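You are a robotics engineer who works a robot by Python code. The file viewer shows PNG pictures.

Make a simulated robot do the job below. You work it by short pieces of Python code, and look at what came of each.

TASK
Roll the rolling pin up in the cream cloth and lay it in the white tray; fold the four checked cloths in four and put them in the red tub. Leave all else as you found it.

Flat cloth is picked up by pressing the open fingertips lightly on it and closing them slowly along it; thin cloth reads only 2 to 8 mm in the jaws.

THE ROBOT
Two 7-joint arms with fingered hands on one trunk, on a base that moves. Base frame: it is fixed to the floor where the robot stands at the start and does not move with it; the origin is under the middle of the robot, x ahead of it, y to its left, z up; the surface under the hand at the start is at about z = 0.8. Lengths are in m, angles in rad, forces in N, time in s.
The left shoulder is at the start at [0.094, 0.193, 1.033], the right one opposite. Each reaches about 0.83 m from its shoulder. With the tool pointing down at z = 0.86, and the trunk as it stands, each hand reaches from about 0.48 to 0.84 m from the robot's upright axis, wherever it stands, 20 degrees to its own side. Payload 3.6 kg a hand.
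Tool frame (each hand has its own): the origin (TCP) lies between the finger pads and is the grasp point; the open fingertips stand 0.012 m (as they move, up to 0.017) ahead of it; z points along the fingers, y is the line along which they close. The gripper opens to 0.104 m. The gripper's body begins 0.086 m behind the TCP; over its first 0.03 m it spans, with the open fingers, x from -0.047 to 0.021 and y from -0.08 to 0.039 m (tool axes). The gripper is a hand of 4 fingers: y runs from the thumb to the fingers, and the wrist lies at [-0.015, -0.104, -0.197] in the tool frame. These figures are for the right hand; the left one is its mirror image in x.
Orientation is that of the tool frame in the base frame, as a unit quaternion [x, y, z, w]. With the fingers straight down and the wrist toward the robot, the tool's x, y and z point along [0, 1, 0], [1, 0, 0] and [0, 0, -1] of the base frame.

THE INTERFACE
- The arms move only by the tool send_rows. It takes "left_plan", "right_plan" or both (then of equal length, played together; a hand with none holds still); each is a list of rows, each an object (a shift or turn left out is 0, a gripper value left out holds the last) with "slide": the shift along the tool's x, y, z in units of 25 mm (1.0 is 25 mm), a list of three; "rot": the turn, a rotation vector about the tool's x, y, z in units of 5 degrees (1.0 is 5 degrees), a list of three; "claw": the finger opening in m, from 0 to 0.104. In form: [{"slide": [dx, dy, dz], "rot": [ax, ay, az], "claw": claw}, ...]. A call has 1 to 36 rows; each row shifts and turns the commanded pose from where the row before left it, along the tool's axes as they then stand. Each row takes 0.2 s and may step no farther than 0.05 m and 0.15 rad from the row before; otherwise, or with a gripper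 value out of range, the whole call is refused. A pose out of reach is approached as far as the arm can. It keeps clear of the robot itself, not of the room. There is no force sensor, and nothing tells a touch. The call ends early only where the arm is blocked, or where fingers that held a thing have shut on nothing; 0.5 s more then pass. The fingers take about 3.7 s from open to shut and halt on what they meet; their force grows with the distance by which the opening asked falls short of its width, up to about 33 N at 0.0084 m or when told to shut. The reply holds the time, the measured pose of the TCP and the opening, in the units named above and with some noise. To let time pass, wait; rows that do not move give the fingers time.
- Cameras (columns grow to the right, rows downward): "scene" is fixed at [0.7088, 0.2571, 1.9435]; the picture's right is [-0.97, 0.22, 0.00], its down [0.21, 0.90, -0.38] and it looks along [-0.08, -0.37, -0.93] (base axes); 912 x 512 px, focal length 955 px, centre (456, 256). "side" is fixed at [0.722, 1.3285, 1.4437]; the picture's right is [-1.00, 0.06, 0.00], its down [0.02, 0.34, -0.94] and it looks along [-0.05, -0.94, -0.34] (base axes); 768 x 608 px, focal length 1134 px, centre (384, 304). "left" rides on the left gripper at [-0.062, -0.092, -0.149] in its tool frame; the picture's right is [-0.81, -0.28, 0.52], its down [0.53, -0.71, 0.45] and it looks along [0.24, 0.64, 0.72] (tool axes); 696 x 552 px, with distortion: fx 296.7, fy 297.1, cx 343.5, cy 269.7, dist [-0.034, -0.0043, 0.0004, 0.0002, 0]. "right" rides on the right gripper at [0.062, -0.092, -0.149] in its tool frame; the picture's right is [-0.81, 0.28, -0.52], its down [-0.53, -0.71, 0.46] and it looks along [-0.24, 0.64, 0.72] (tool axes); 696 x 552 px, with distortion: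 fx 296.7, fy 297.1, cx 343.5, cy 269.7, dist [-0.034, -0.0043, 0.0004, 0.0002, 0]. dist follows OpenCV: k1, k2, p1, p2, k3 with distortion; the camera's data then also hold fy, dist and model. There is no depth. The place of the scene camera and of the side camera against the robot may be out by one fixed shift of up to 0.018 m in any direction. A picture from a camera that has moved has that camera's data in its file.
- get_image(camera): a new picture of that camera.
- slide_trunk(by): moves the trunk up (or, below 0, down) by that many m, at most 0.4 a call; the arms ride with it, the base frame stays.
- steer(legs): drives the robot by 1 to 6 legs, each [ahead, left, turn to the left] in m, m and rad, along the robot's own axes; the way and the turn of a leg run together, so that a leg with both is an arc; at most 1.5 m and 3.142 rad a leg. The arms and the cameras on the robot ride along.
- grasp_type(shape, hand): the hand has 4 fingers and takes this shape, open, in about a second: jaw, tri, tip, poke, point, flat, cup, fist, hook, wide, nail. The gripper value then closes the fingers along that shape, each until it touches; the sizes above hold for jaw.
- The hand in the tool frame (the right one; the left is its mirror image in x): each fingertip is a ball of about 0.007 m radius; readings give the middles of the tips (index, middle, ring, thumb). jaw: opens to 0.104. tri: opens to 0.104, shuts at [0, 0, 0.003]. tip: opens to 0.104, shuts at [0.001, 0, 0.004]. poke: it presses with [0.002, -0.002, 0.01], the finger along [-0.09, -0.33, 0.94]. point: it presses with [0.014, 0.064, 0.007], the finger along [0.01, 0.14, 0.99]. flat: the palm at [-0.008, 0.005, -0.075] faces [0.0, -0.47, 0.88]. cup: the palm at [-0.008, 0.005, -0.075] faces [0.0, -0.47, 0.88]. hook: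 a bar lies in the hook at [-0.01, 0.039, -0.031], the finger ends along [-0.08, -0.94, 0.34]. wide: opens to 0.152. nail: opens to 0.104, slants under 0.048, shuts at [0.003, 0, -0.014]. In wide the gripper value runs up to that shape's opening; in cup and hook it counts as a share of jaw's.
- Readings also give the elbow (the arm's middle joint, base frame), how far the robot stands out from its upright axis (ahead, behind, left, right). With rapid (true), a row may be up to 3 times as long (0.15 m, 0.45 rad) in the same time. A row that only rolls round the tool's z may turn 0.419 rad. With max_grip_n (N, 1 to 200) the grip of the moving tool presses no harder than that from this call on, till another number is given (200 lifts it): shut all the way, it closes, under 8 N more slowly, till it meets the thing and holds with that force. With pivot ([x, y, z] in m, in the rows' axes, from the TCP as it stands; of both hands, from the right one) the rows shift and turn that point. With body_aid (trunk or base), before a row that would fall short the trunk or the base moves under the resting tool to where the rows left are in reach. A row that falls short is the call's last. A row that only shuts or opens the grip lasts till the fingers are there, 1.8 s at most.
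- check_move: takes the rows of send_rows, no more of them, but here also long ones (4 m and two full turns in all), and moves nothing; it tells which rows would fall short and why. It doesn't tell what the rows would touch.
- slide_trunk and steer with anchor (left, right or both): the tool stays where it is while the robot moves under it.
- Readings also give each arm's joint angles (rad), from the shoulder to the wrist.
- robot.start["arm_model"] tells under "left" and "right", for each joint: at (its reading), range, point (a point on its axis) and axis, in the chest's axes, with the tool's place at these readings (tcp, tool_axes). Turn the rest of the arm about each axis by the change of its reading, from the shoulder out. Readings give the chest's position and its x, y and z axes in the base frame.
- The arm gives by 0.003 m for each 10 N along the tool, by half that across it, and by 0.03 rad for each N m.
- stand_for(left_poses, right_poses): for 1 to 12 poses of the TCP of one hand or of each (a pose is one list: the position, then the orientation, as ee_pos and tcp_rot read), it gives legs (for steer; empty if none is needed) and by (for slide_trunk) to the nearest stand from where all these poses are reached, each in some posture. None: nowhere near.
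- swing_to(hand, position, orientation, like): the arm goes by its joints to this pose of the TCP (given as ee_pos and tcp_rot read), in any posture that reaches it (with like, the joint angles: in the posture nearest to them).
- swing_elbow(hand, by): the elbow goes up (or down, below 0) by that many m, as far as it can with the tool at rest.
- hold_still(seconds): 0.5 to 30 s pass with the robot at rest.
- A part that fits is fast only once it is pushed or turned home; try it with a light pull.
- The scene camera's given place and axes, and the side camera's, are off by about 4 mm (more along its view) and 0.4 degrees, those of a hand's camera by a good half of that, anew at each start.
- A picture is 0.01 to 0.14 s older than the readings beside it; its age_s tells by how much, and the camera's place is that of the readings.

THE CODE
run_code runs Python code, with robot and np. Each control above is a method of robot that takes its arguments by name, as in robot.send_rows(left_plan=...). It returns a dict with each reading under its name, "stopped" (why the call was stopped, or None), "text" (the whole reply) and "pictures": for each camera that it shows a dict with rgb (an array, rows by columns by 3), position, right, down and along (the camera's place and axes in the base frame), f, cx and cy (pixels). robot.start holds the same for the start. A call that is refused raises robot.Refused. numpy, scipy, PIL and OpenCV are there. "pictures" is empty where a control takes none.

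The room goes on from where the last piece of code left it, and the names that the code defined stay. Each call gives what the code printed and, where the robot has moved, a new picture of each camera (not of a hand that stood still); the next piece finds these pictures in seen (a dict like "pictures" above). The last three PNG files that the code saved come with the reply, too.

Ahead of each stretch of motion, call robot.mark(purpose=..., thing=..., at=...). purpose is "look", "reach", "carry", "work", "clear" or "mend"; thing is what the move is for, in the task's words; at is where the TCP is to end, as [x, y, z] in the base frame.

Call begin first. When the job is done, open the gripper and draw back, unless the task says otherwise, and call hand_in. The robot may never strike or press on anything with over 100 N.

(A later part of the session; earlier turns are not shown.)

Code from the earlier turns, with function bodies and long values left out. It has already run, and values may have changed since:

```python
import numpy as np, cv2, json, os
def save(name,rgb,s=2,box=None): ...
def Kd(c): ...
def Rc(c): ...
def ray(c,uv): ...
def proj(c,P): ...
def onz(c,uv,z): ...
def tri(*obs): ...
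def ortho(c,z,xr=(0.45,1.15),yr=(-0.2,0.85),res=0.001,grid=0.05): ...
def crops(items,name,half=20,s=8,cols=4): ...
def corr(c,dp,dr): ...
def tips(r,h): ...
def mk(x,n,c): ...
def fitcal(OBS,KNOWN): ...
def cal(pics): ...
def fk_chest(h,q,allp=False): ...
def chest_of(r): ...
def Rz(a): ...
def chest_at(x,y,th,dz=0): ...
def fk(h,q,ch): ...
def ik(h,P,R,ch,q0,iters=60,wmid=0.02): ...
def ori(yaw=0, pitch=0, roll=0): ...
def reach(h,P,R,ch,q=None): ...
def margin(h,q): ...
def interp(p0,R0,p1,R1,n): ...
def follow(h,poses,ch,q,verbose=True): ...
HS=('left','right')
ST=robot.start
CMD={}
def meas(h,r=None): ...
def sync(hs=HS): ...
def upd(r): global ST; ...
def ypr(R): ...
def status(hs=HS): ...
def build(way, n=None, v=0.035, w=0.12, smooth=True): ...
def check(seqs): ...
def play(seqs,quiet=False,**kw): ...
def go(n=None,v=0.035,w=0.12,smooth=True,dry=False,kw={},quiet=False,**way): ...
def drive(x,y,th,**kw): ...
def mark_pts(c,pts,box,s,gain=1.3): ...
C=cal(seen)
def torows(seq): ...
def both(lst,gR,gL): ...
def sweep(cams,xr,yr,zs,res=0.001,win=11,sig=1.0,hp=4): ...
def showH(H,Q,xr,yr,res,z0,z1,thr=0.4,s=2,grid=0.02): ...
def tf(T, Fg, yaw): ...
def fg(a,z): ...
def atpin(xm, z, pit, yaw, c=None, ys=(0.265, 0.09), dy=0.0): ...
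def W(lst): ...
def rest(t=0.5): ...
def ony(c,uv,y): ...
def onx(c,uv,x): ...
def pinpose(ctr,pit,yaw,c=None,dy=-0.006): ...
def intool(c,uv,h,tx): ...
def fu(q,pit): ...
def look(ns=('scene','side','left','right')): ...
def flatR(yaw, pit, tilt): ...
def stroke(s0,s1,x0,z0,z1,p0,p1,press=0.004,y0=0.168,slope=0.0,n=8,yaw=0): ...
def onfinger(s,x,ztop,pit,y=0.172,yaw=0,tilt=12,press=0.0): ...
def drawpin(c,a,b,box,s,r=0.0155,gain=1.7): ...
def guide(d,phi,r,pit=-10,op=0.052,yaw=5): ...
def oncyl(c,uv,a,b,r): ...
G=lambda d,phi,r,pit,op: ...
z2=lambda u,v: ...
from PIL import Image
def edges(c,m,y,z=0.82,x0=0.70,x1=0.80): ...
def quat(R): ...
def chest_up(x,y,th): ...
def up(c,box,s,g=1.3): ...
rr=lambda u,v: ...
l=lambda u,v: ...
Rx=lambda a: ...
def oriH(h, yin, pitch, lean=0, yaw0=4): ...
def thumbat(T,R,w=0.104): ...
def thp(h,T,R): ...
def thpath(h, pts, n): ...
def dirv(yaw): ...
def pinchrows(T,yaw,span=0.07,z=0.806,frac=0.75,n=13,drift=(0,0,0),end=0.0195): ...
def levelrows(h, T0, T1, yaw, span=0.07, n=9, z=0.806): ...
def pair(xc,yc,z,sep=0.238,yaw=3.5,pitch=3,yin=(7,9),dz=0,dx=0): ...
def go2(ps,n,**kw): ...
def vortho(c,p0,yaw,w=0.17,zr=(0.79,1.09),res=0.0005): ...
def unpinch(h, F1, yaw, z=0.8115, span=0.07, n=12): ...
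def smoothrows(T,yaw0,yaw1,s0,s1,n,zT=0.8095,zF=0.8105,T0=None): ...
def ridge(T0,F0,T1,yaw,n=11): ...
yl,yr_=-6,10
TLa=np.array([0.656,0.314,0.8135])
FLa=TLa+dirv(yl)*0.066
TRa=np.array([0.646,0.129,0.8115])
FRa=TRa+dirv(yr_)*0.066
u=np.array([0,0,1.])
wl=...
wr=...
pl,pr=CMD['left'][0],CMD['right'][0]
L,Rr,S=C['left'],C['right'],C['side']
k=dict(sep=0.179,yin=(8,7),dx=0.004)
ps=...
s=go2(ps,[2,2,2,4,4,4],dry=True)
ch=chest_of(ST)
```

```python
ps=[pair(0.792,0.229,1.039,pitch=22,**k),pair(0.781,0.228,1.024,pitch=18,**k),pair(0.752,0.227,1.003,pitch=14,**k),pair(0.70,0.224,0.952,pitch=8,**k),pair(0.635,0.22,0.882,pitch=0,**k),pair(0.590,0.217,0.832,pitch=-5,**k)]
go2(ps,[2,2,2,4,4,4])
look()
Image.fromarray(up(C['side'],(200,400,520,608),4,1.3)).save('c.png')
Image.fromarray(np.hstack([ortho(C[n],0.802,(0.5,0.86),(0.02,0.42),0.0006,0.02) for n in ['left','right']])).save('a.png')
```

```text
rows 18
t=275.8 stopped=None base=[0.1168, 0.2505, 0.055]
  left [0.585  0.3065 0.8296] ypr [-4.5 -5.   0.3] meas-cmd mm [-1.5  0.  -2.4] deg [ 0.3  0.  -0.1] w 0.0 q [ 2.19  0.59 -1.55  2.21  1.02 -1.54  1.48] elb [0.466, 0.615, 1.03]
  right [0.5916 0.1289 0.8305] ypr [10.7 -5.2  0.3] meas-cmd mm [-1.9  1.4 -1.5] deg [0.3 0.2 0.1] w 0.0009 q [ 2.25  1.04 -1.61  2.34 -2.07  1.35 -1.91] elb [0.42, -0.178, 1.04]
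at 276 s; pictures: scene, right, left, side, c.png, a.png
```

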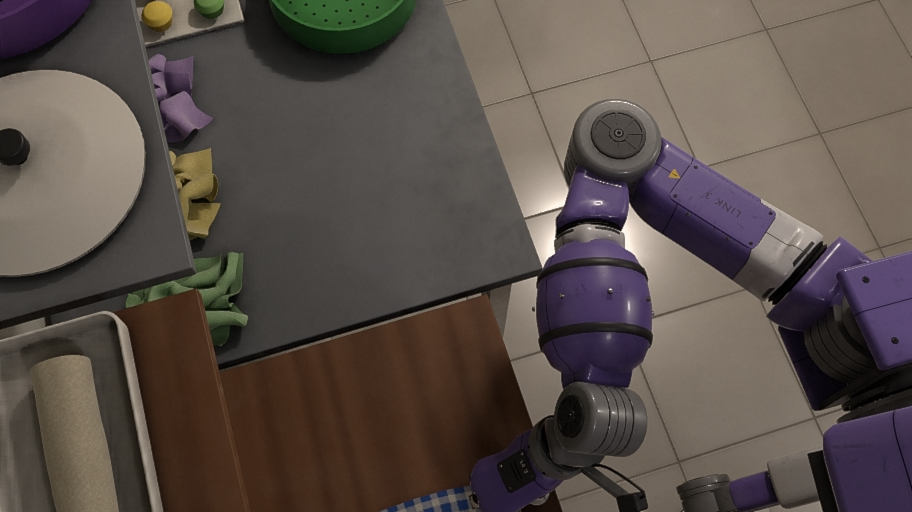

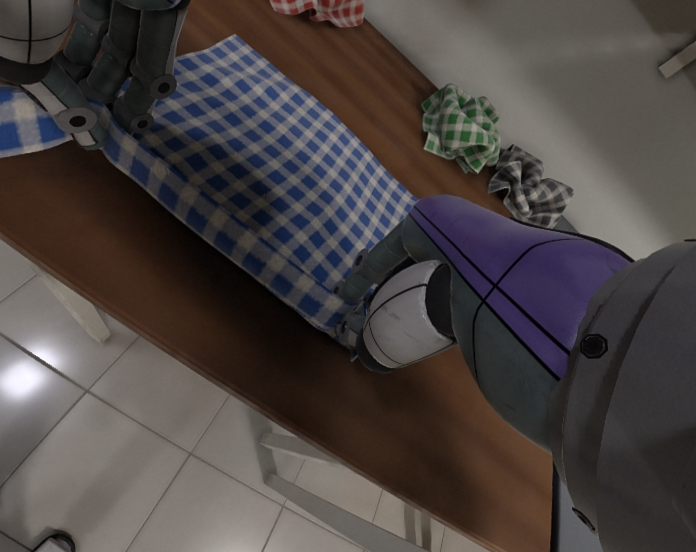

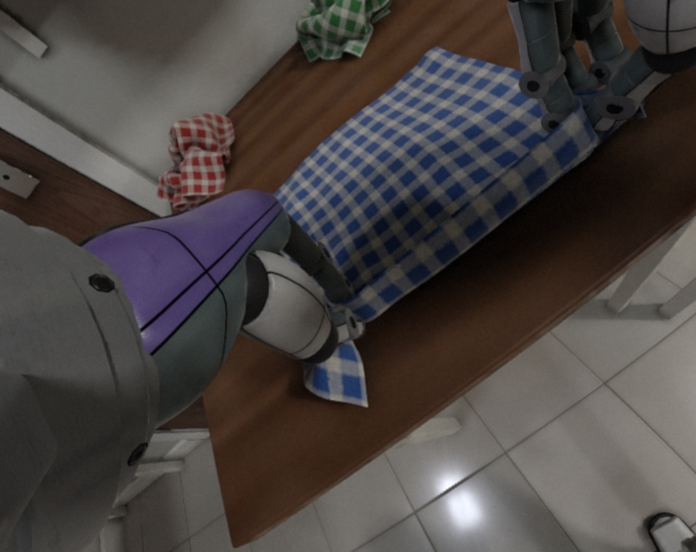

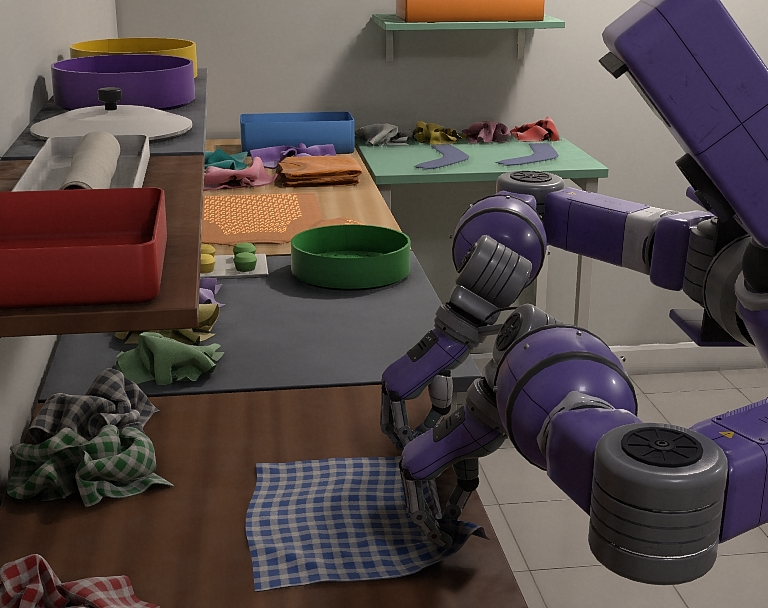

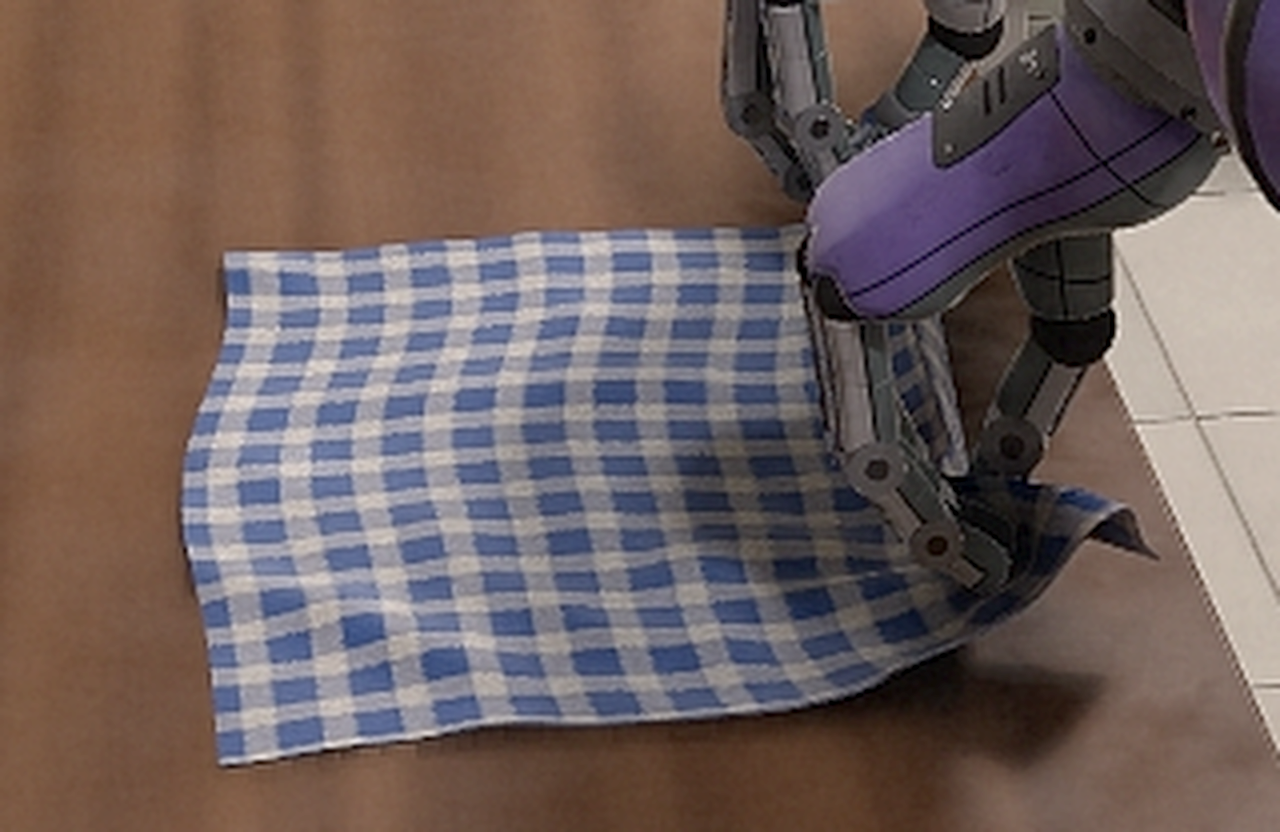

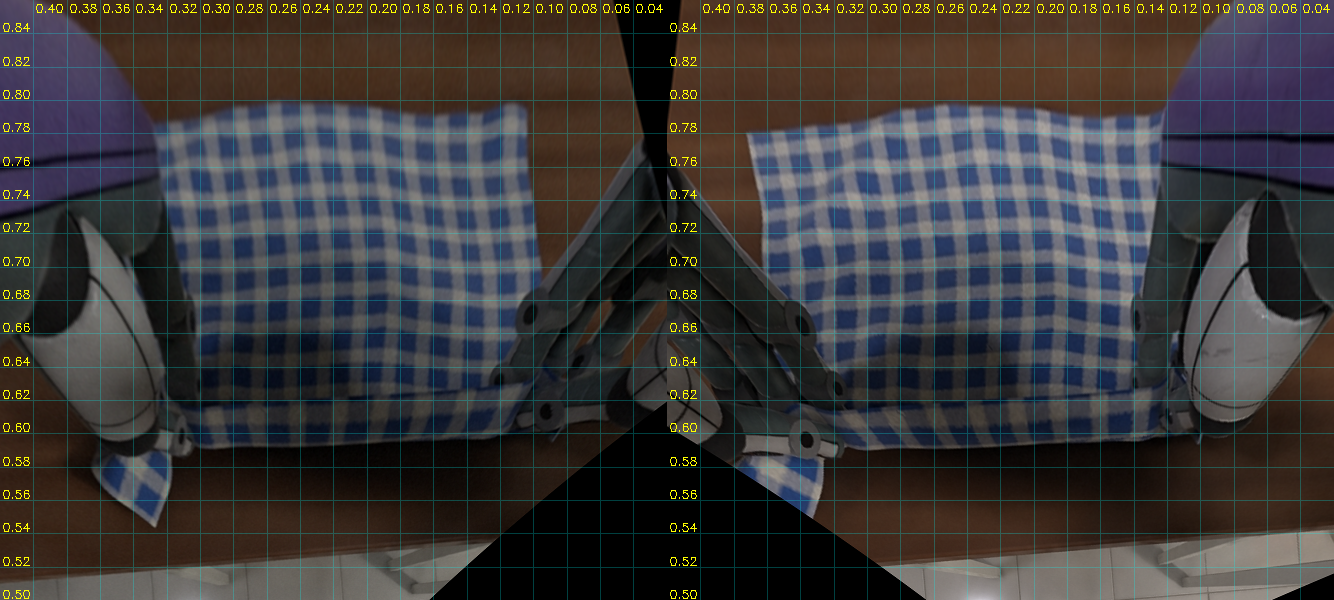

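```python
pl,Rl=CMD['left'];pr,Rr_=CMD['right']
go(left=[(pl+[0.002,0,-0.002],None,0.04),(pl+[0.004,0,0.035],ori(-2,-2),0.06),((0.643,0.322,0.868),ori(1,1.5),0.085)],
   right=[(pr+[0.002,0,-0.002],None,0.04),(pr+[0.004,0,0.035],ori(8,-2),0.06),((0.654,0.13,0.868),ori(6,1.5),0.085)],n=[7,4,5],smooth=False)
look()
Image.fromarray(up(C['side'],(220,400,540,608),4,1.3)).save('c.png')
Image.fromarray(np.hstack([ortho(C[n],0.802,(0.5,0.84),(0.04,0.40),0.0005,0.02) for n in ['left','right']])).save('a.png')
```

```text
rows 16
t=281.1 stopped=None base=[0.1168, 0.2505, 0.055]
  left [0.6416 0.3226 0.8652] ypr [0.8 1.1 0.2] meas-cmd mm [-1.4  0.6 -2.8] deg [ 0.2  0.4 -0.2] w 0.0851 q [ 2.25  0.6  -1.52  2.09  0.98 -1.53  1.44] elb [0.465, 0.616, 1.045]
  right [0.6529 0.1303 0.8657] ypr [6.4 1.1 0.2] meas-cmd mm [-1.1  0.3 -2.3] deg [0.1 0.5 0.4] w 0.0854 q [ 2.3   0.97 -1.58  2.18 -2.1   1.34 -1.91] elb [0.436, -0.164, 1.05]
at 281 s; pictures: scene, right, left, side, c.png, a.png
```

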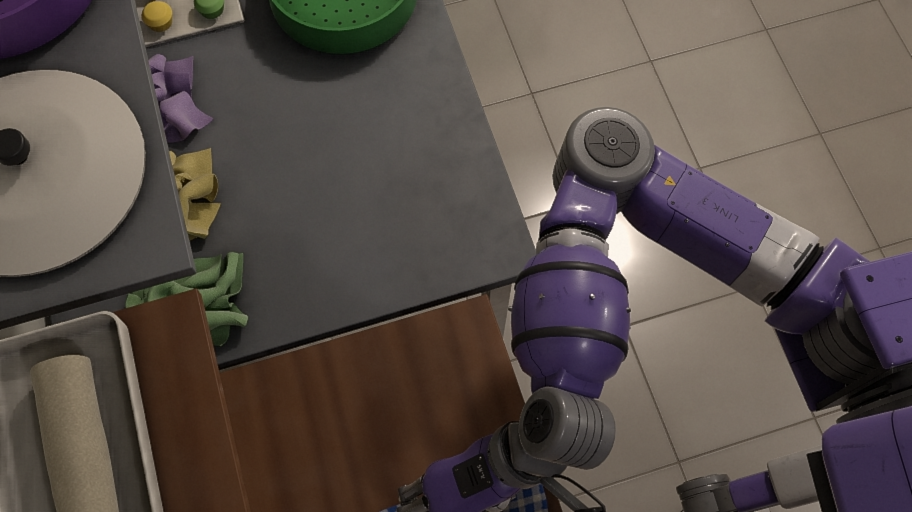

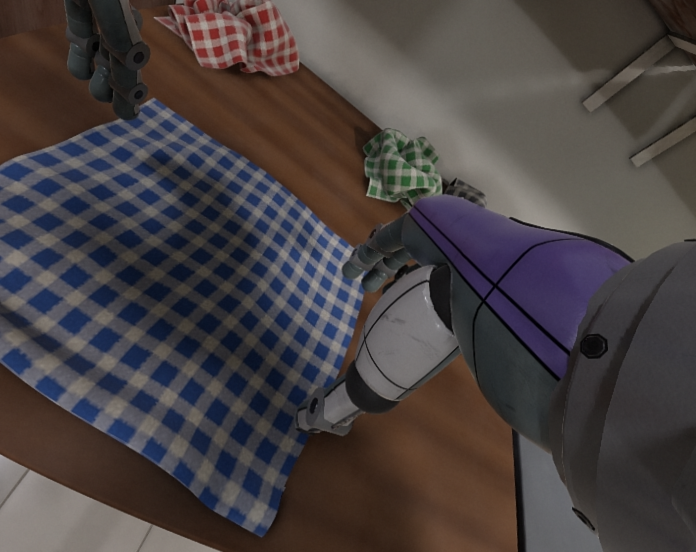

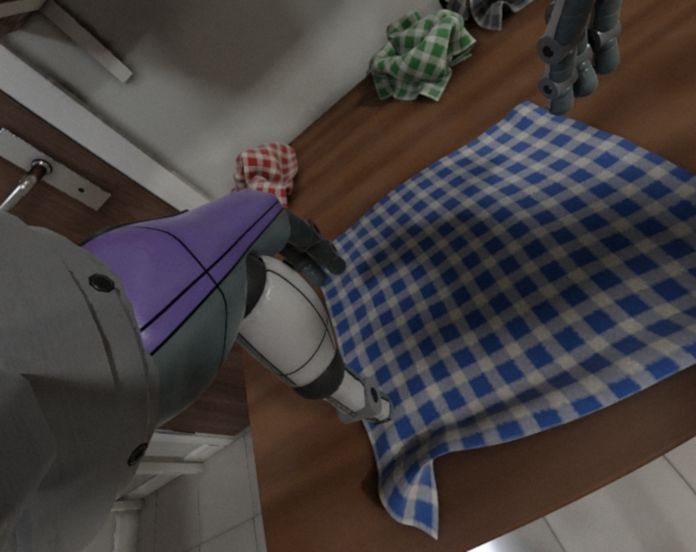

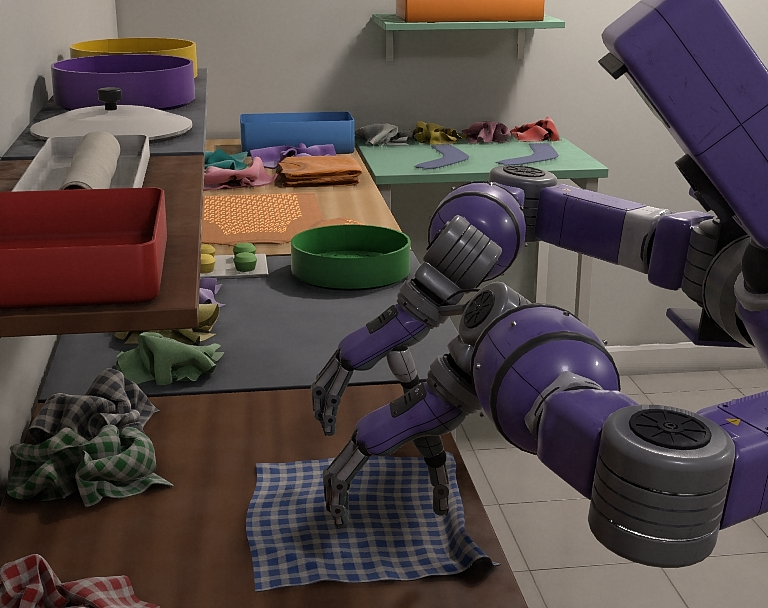

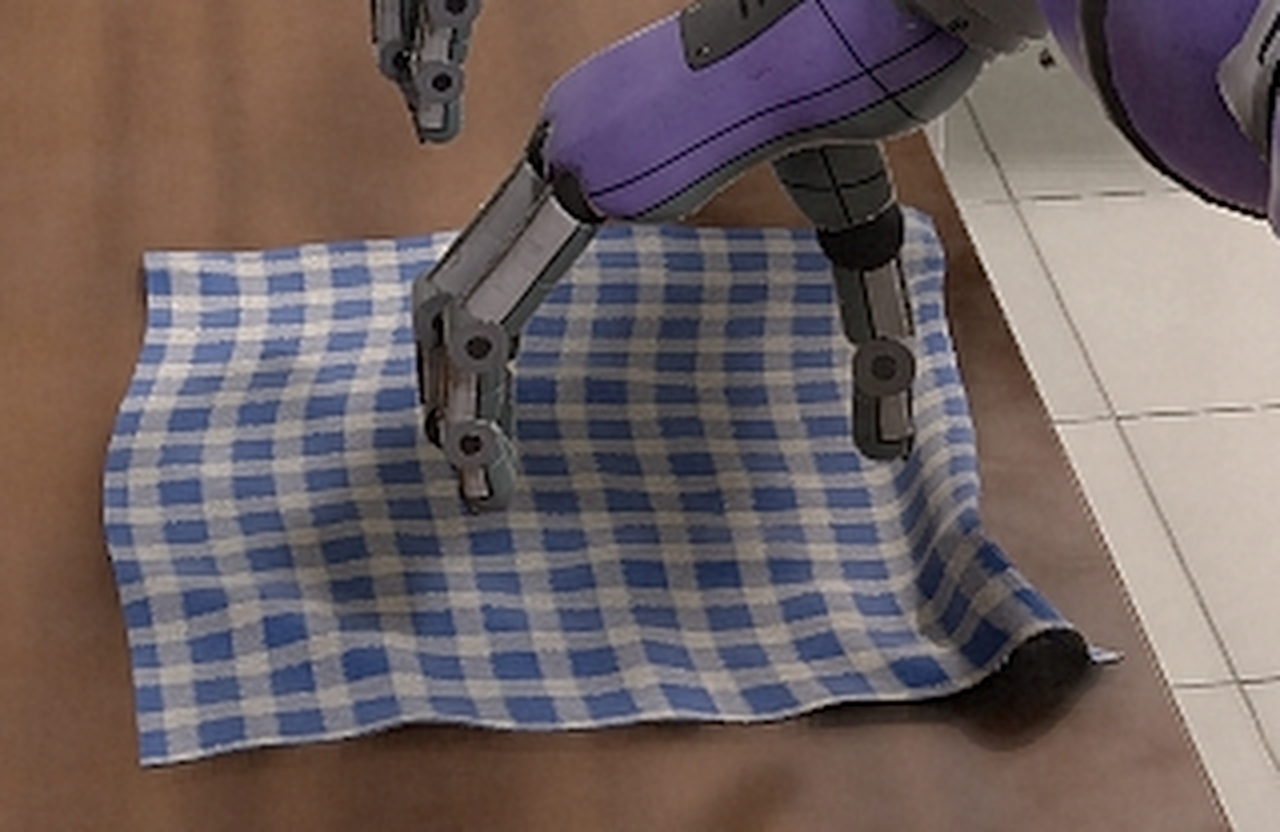

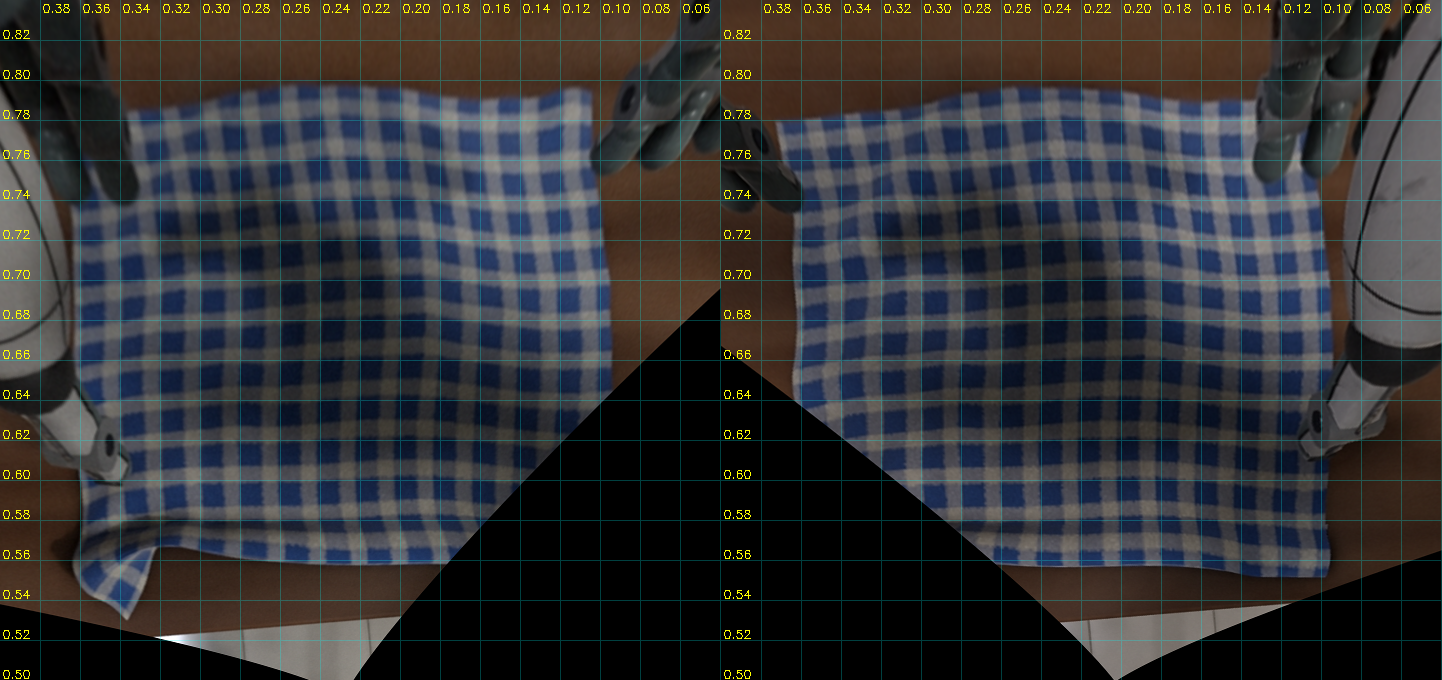

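```python
ZC={'left':0.8068,'right':0.806}
def midpose(M,yaw,span,z,bias=0.0007,lift=0):
    f=dirv(yaw);M=np.array([M[0],M[1],z+lift]);return tf(M-f*span/2-[0,0,bias/2],M+f*span/2+[0,0,bias/2],yaw)
def closerows(M,yaw,s0,s1,z,step=0.0042,bias=0.0007):
    n=max(1,int(round(abs(s0-s1)/step)));return [midpose(M,yaw,s0+(s1-s0)*i/n,z,bias*min(1,(s0+(s1-s0)*i/n)/0.07)) for i in range(1,n+1)]
ML,MR=(0.6465,0.324),(0.655,0.131);YL,YR=2,4
robot.mark(purpose='reach',thing='blue checked cloth, middle of the side edges',at=[0.65,0.228,0.81])
go(left=[midpose(ML,YL,0.09,ZC['left'],lift=0.012),midpose(ML,YL,0.09,ZC['left'])]*1+[midpose(ML,YL,0.09,ZC['left'])],right=[midpose(MR,YR,0.09,ZC['right'],lift=0.012),midpose(MR,YR,0.09,ZC['right']),midpose(MR,YR,0.09,ZC['right'])],n=[3,3,1],smooth=False)
for h in HS: print(tips(ST,h).round(4))
robot.mark(purpose='work',thing='blue checked cloth, first fold',at=[0.65,0.228,0.81])
wl=closerows(ML,YL,0.09,0.056,ZC['left']);wr=closerows(MR,YR,0.09,0.056,ZC['right'])
go(left=wl,right=wr,n=[1]*len(wl),smooth=False)
for h in HS: print(tips(ST,h).round(4))
look()
Image.fromarray(up(C['side'],(220,400,540,608),4,1.3)).save('c.png')
Image.fromarray(np.hstack([ortho(C[n],0.802,(0.5,0.84),(0.04,0.40),0.0005,0.02) for n in ['left','right']])).save('a.png')
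```

```text
rows 7
t=283.0 stopped=None base=[0.1168, 0.2506, 0.055]
  left [0.6457 0.3244 0.8128] ypr [1.9 0.7 0.3] meas-cmd mm [-0.7  0.4  2.5] deg [ 0.3  0.4 -0.1] w 0.0726 q [ 2.15  0.59 -1.59  2.06  0.85 -1.48  1.48] elb [0.466, 0.615, 1.016]
  right [0.6542 0.1322 0.8121] ypr [4.2 0.7 0.3] meas-cmd mm [-0.7  1.2  2.6] deg [0.3 0.4 0.2] w 0.0739 q [ 2.18  0.95 -1.63  2.17 -2.26  1.3  -1.82] elb [0.441, -0.16, 1.026]
[[0.6897 0.3203 0.8094]
 [0.6882 0.3376 0.8096]
 [0.6891 0.3542 0.8132]
 [0.6019 0.3231 0.8089]]
[[0.6977 0.1413 0.8085]
 [0.6993 0.1254 0.8085]
 [0.7014 0.1076 0.8124]
 [0.6097 0.1281 0.8087]]
rows 8
t=285.9 stopped=None base=[0.1168, 0.2505, 0.055]
  left [0.6448 0.3241 0.8114] ypr [1.9 1.7 0.1] meas-cmd mm [-1.6  0.1  1.1] deg [ 0.1 -0.1 -0.1] w 0.0238 q [ 2.14  0.6  -1.59  2.08  0.83 -1.48  1.5 ] elb [0.465, 0.616, 1.014]
  right [0.6541 0.1323 0.8113] ypr [4.1 1.8 0.3] meas-cmd mm [-0.8  1.3  1.8] deg [ 0.3 -0.2  0.1] w 0.0299 q [ 2.17  0.95 -1.63  2.19 -2.29  1.3  -1.81] elb [0.44, -0.16, 1.024]
[[0.6598 0.3183 0.8096]
 [0.6648 0.3358 0.81  ]
 [0.662  0.3518 0.8116]
 [0.6367 0.3227 0.8111]]
[[0.6747 0.14   0.8091]
 [0.6791 0.1237 0.8082]
 [0.6767 0.1064 0.812 ]
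 [0.641  0.1316 0.8097]]
at 286 s; pictures: scene, right, left, side, c.png, a.png
```

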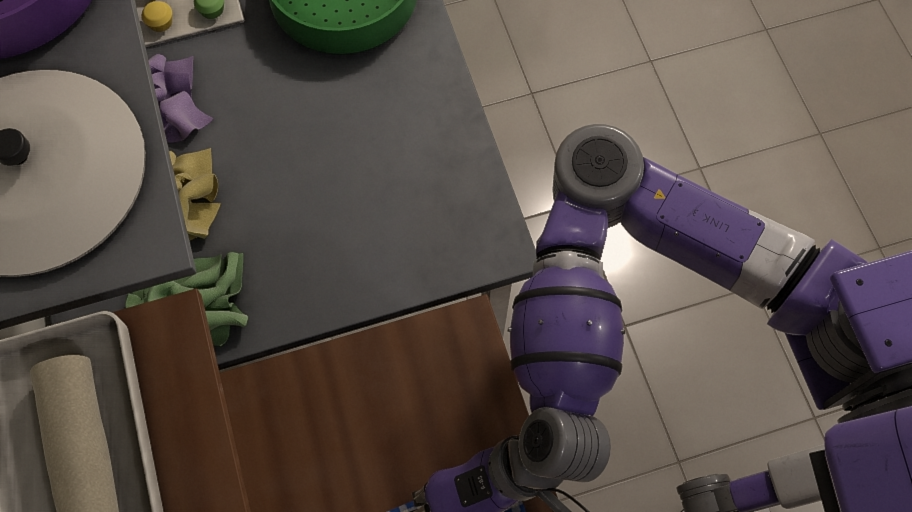

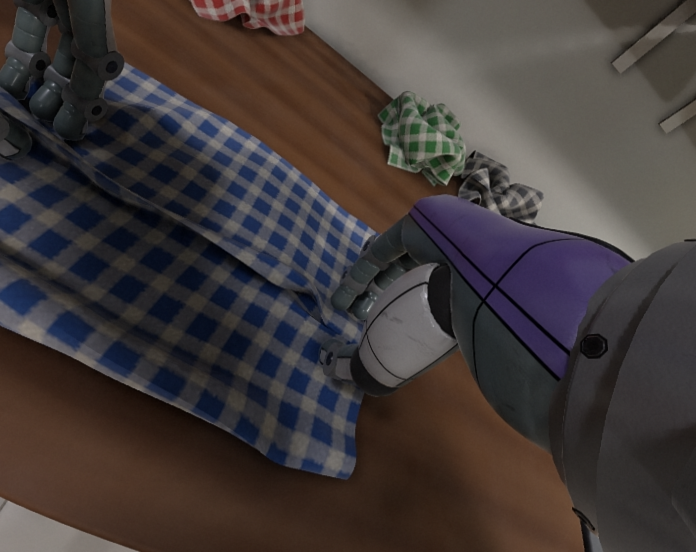

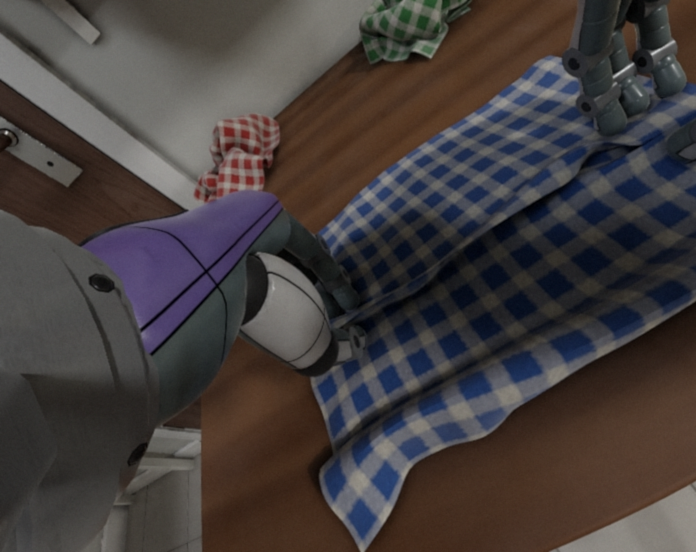

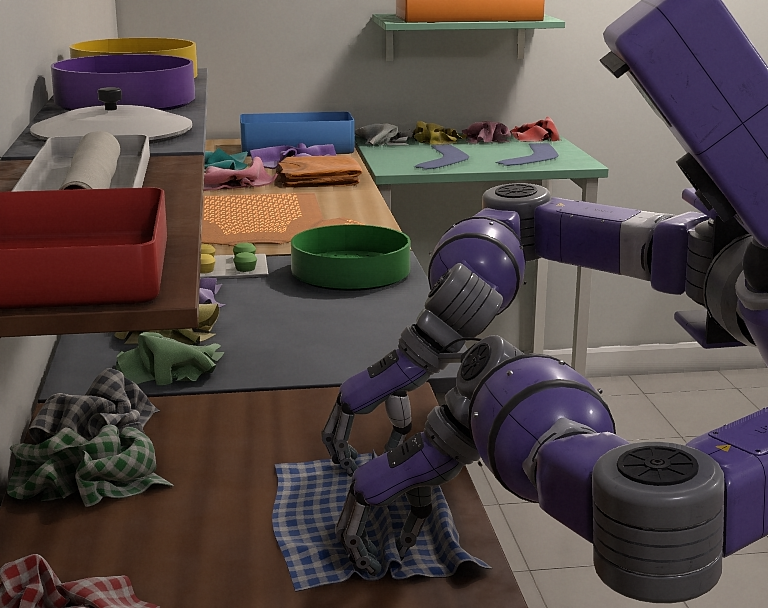

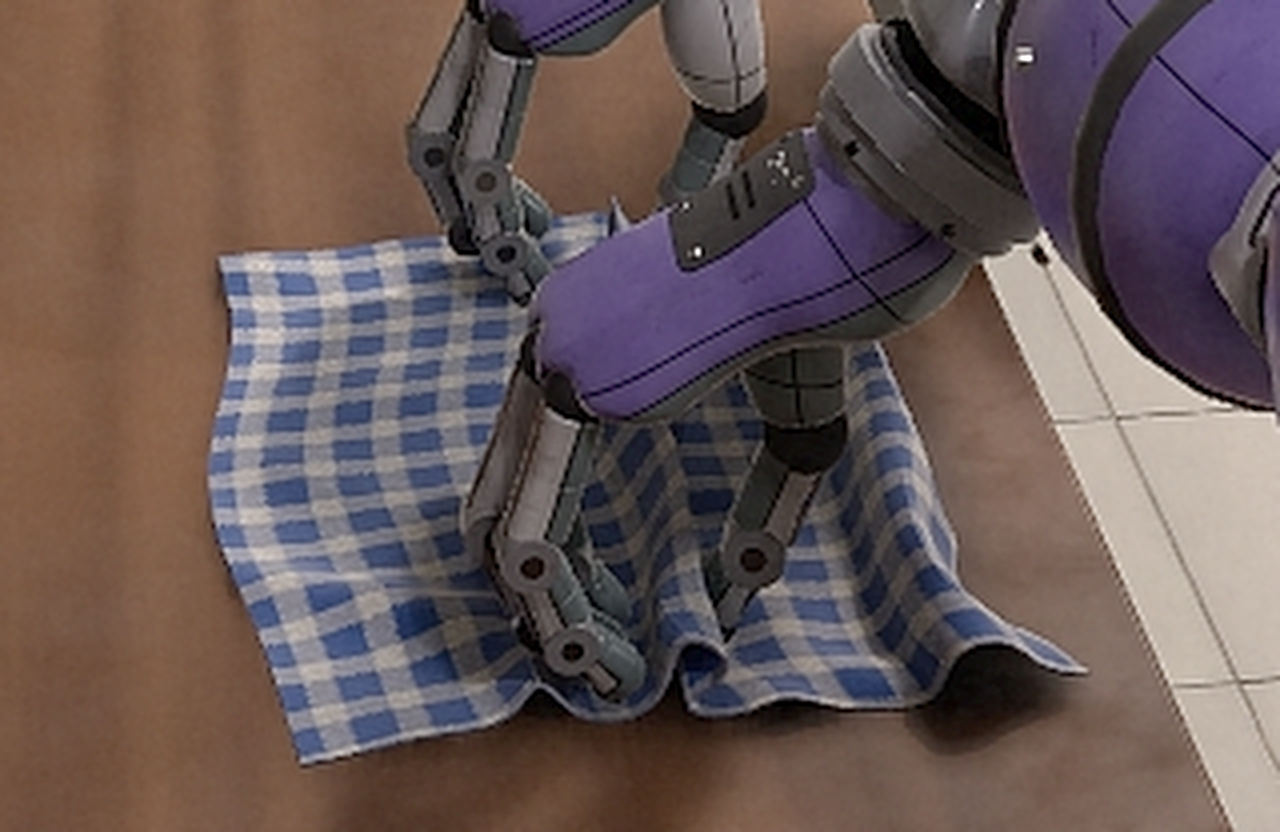

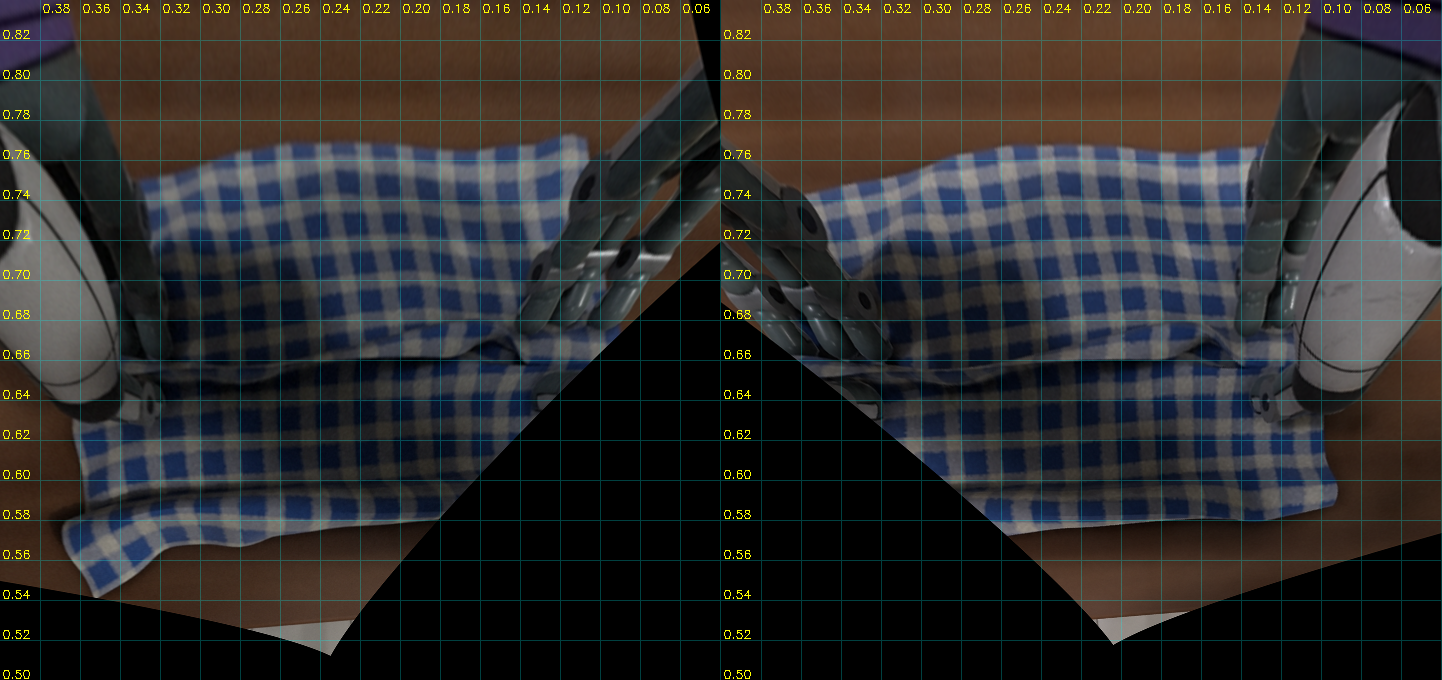

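```python
Image.fromarray(np.hstack([up(C['left'],(280,230,460,410),4,1.6),up(C['right'],(230,230,410,410),4,1.5)])).save('a.png')
Image.fromarray(np.hstack([up(C['left'],(516,60,696,240),4,1.6),up(C['right'],(0,60,180,240),4,1.6)])).save('b.png')
xr,yr=(0.6,0.72),(0.08,0.38)
H,Q=sweep([C['left'],C['right']],xr,yr,np.arange(0.8,0.835,0.001),0.001,9)
Image.fromarray(showH(H,Q,xr,yr,0.001,0.8,0.835,0.4,4)).save('c.png')
```

```text
at 286 s; pictures: a.png, b.png, c.png
```

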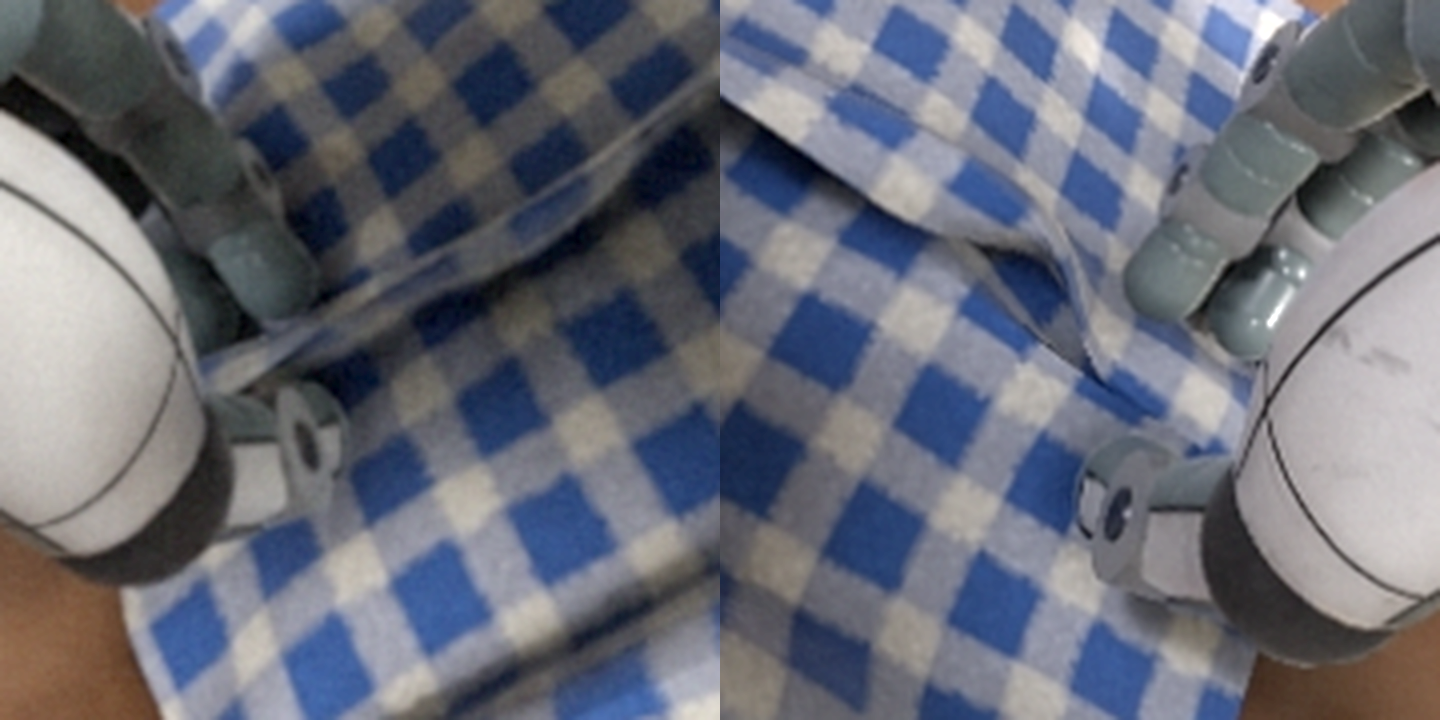

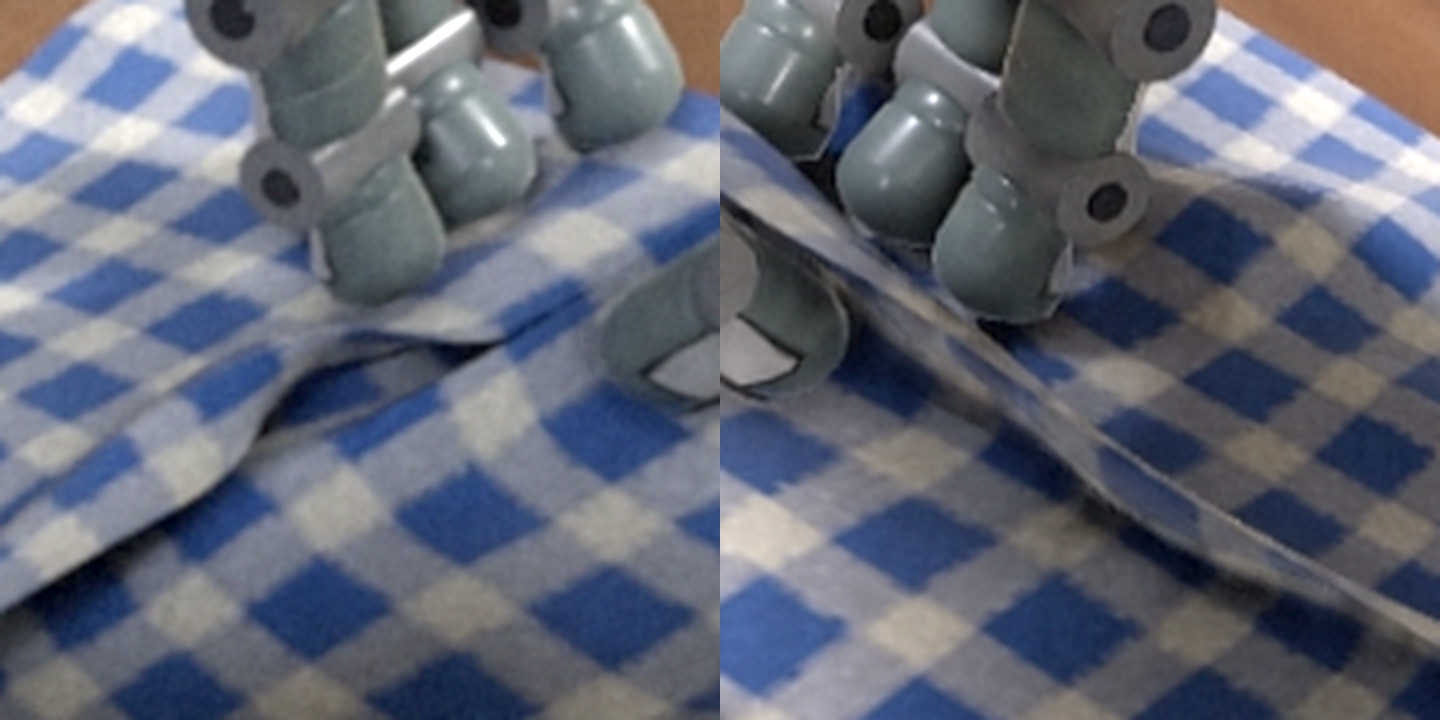

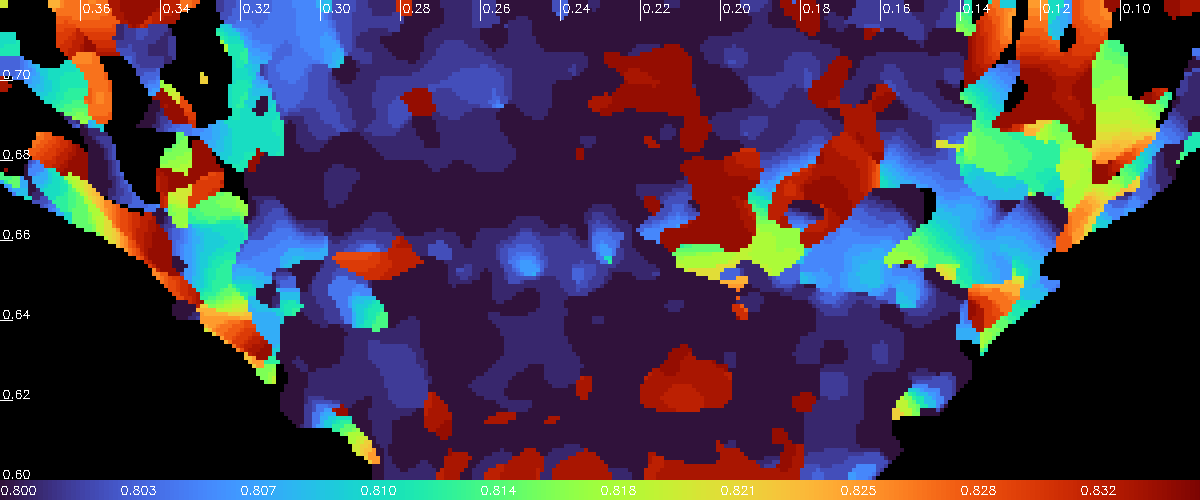

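```python
wl=closerows(ML,YL,0.04,0.0195,ZC['left'],step=0.005);wr=closerows(MR,YR,0.04,0.0195,ZC['right'],step=0.005)
wl+=[(None,None,0.0)]*2;wr+=[(None,None,0.0)]*2
go(left=wl,right=wr,n=[1]*len(wl),smooth=False)
print([ST[h+'_fingertips'] for h in HS])
pl,pr=CMD['left'][0],CMD['right'][0]
go(left=[(pl+u*0.012,None),(pl+u*0.05+[0.005,0,0],None)],right=[(pr+u*0.012,None),(pr+u*0.05+[0.005,0,0],None)],n=[2,2])
print([ST[h+'_fingertips'] for h in HS])
look()
Image.fromarray(up(C['side'],(220,380,540,608),4,1.3)).save('c.png')
```

```text
rows 6
t=288.4 stopped=None base=[0.1168, 0.2506, 0.055]
  left [0.6448 0.3237 0.8122] ypr [1.7 3.6 0.1] meas-cmd mm [-1.5 -0.3  1.9] deg [ 0.1 -0.1 -0.3] w 0.0066 q [ 2.14  0.6  -1.6   2.1   0.78 -1.49  1.52] elb [0.464, 0.617, 1.013]
  right [0.6533 0.1336 0.8116] ypr [4.4 3.6 0.4] meas-cmd mm [-1.5  2.6  2.1] deg [ 0.4 -0.1  0.4] w 0.0077 q [ 2.19  0.96 -1.67  2.22 -2.33  1.29 -1.77] elb [0.439, -0.162, 1.027]
[[[-0.006, 0.0139, 0.0039], [0.0114, 0.008, 0.002], [0.0274, 0.0059, 0.0001], [-0.0005, 0.0016, -0.0022]], [[0.0062, 0.0152, 0.0048], [-0.012, 0.0096, 0.0016], [-0.027, 0.0076, 0.0003], [0.0004, 0.0047, -0.0021]]]
rows 4
t=289.9 stopped=None base=[0.1167, 0.2505, 0.055]
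  left [0.6501 0.3237 0.8579] ypr [1.8 3.  0.4] meas-cmd mm [-1.2 -0.3 -2.4] deg [ 0.3  0.4 -0.2] w 0.0031 q [ 2.23  0.59 -1.54  2.08  0.92 -1.53  1.46] elb [0.466, 0.615, 1.04]
  right [0.6584 0.1324 0.8573] ypr [4.3 3.1 0.2] meas-cmd mm [-1.4  1.4 -2.2] deg [0.2 0.4 0.3] w 0.0066 q [ 2.28  0.96 -1.6   2.2  -2.18  1.35 -1.84] elb [0.439, -0.161, 1.047]
[[[-0.0082, 0.0138, 0.0038], [0.0114, 0.005, 0.0018], [0.0269, 0.006, -0.0005], [-0.0038, 0.0042, -0.0015]], [[0.0077, 0.0152, 0.005], [-0.0115, 0.0102, 0.0023], [-0.0265, 0.0067, 0.0005], [0.0034, 0.0049, -0.0026]]]
at 290 s; pictures: scene, right, left, side, c.png
```

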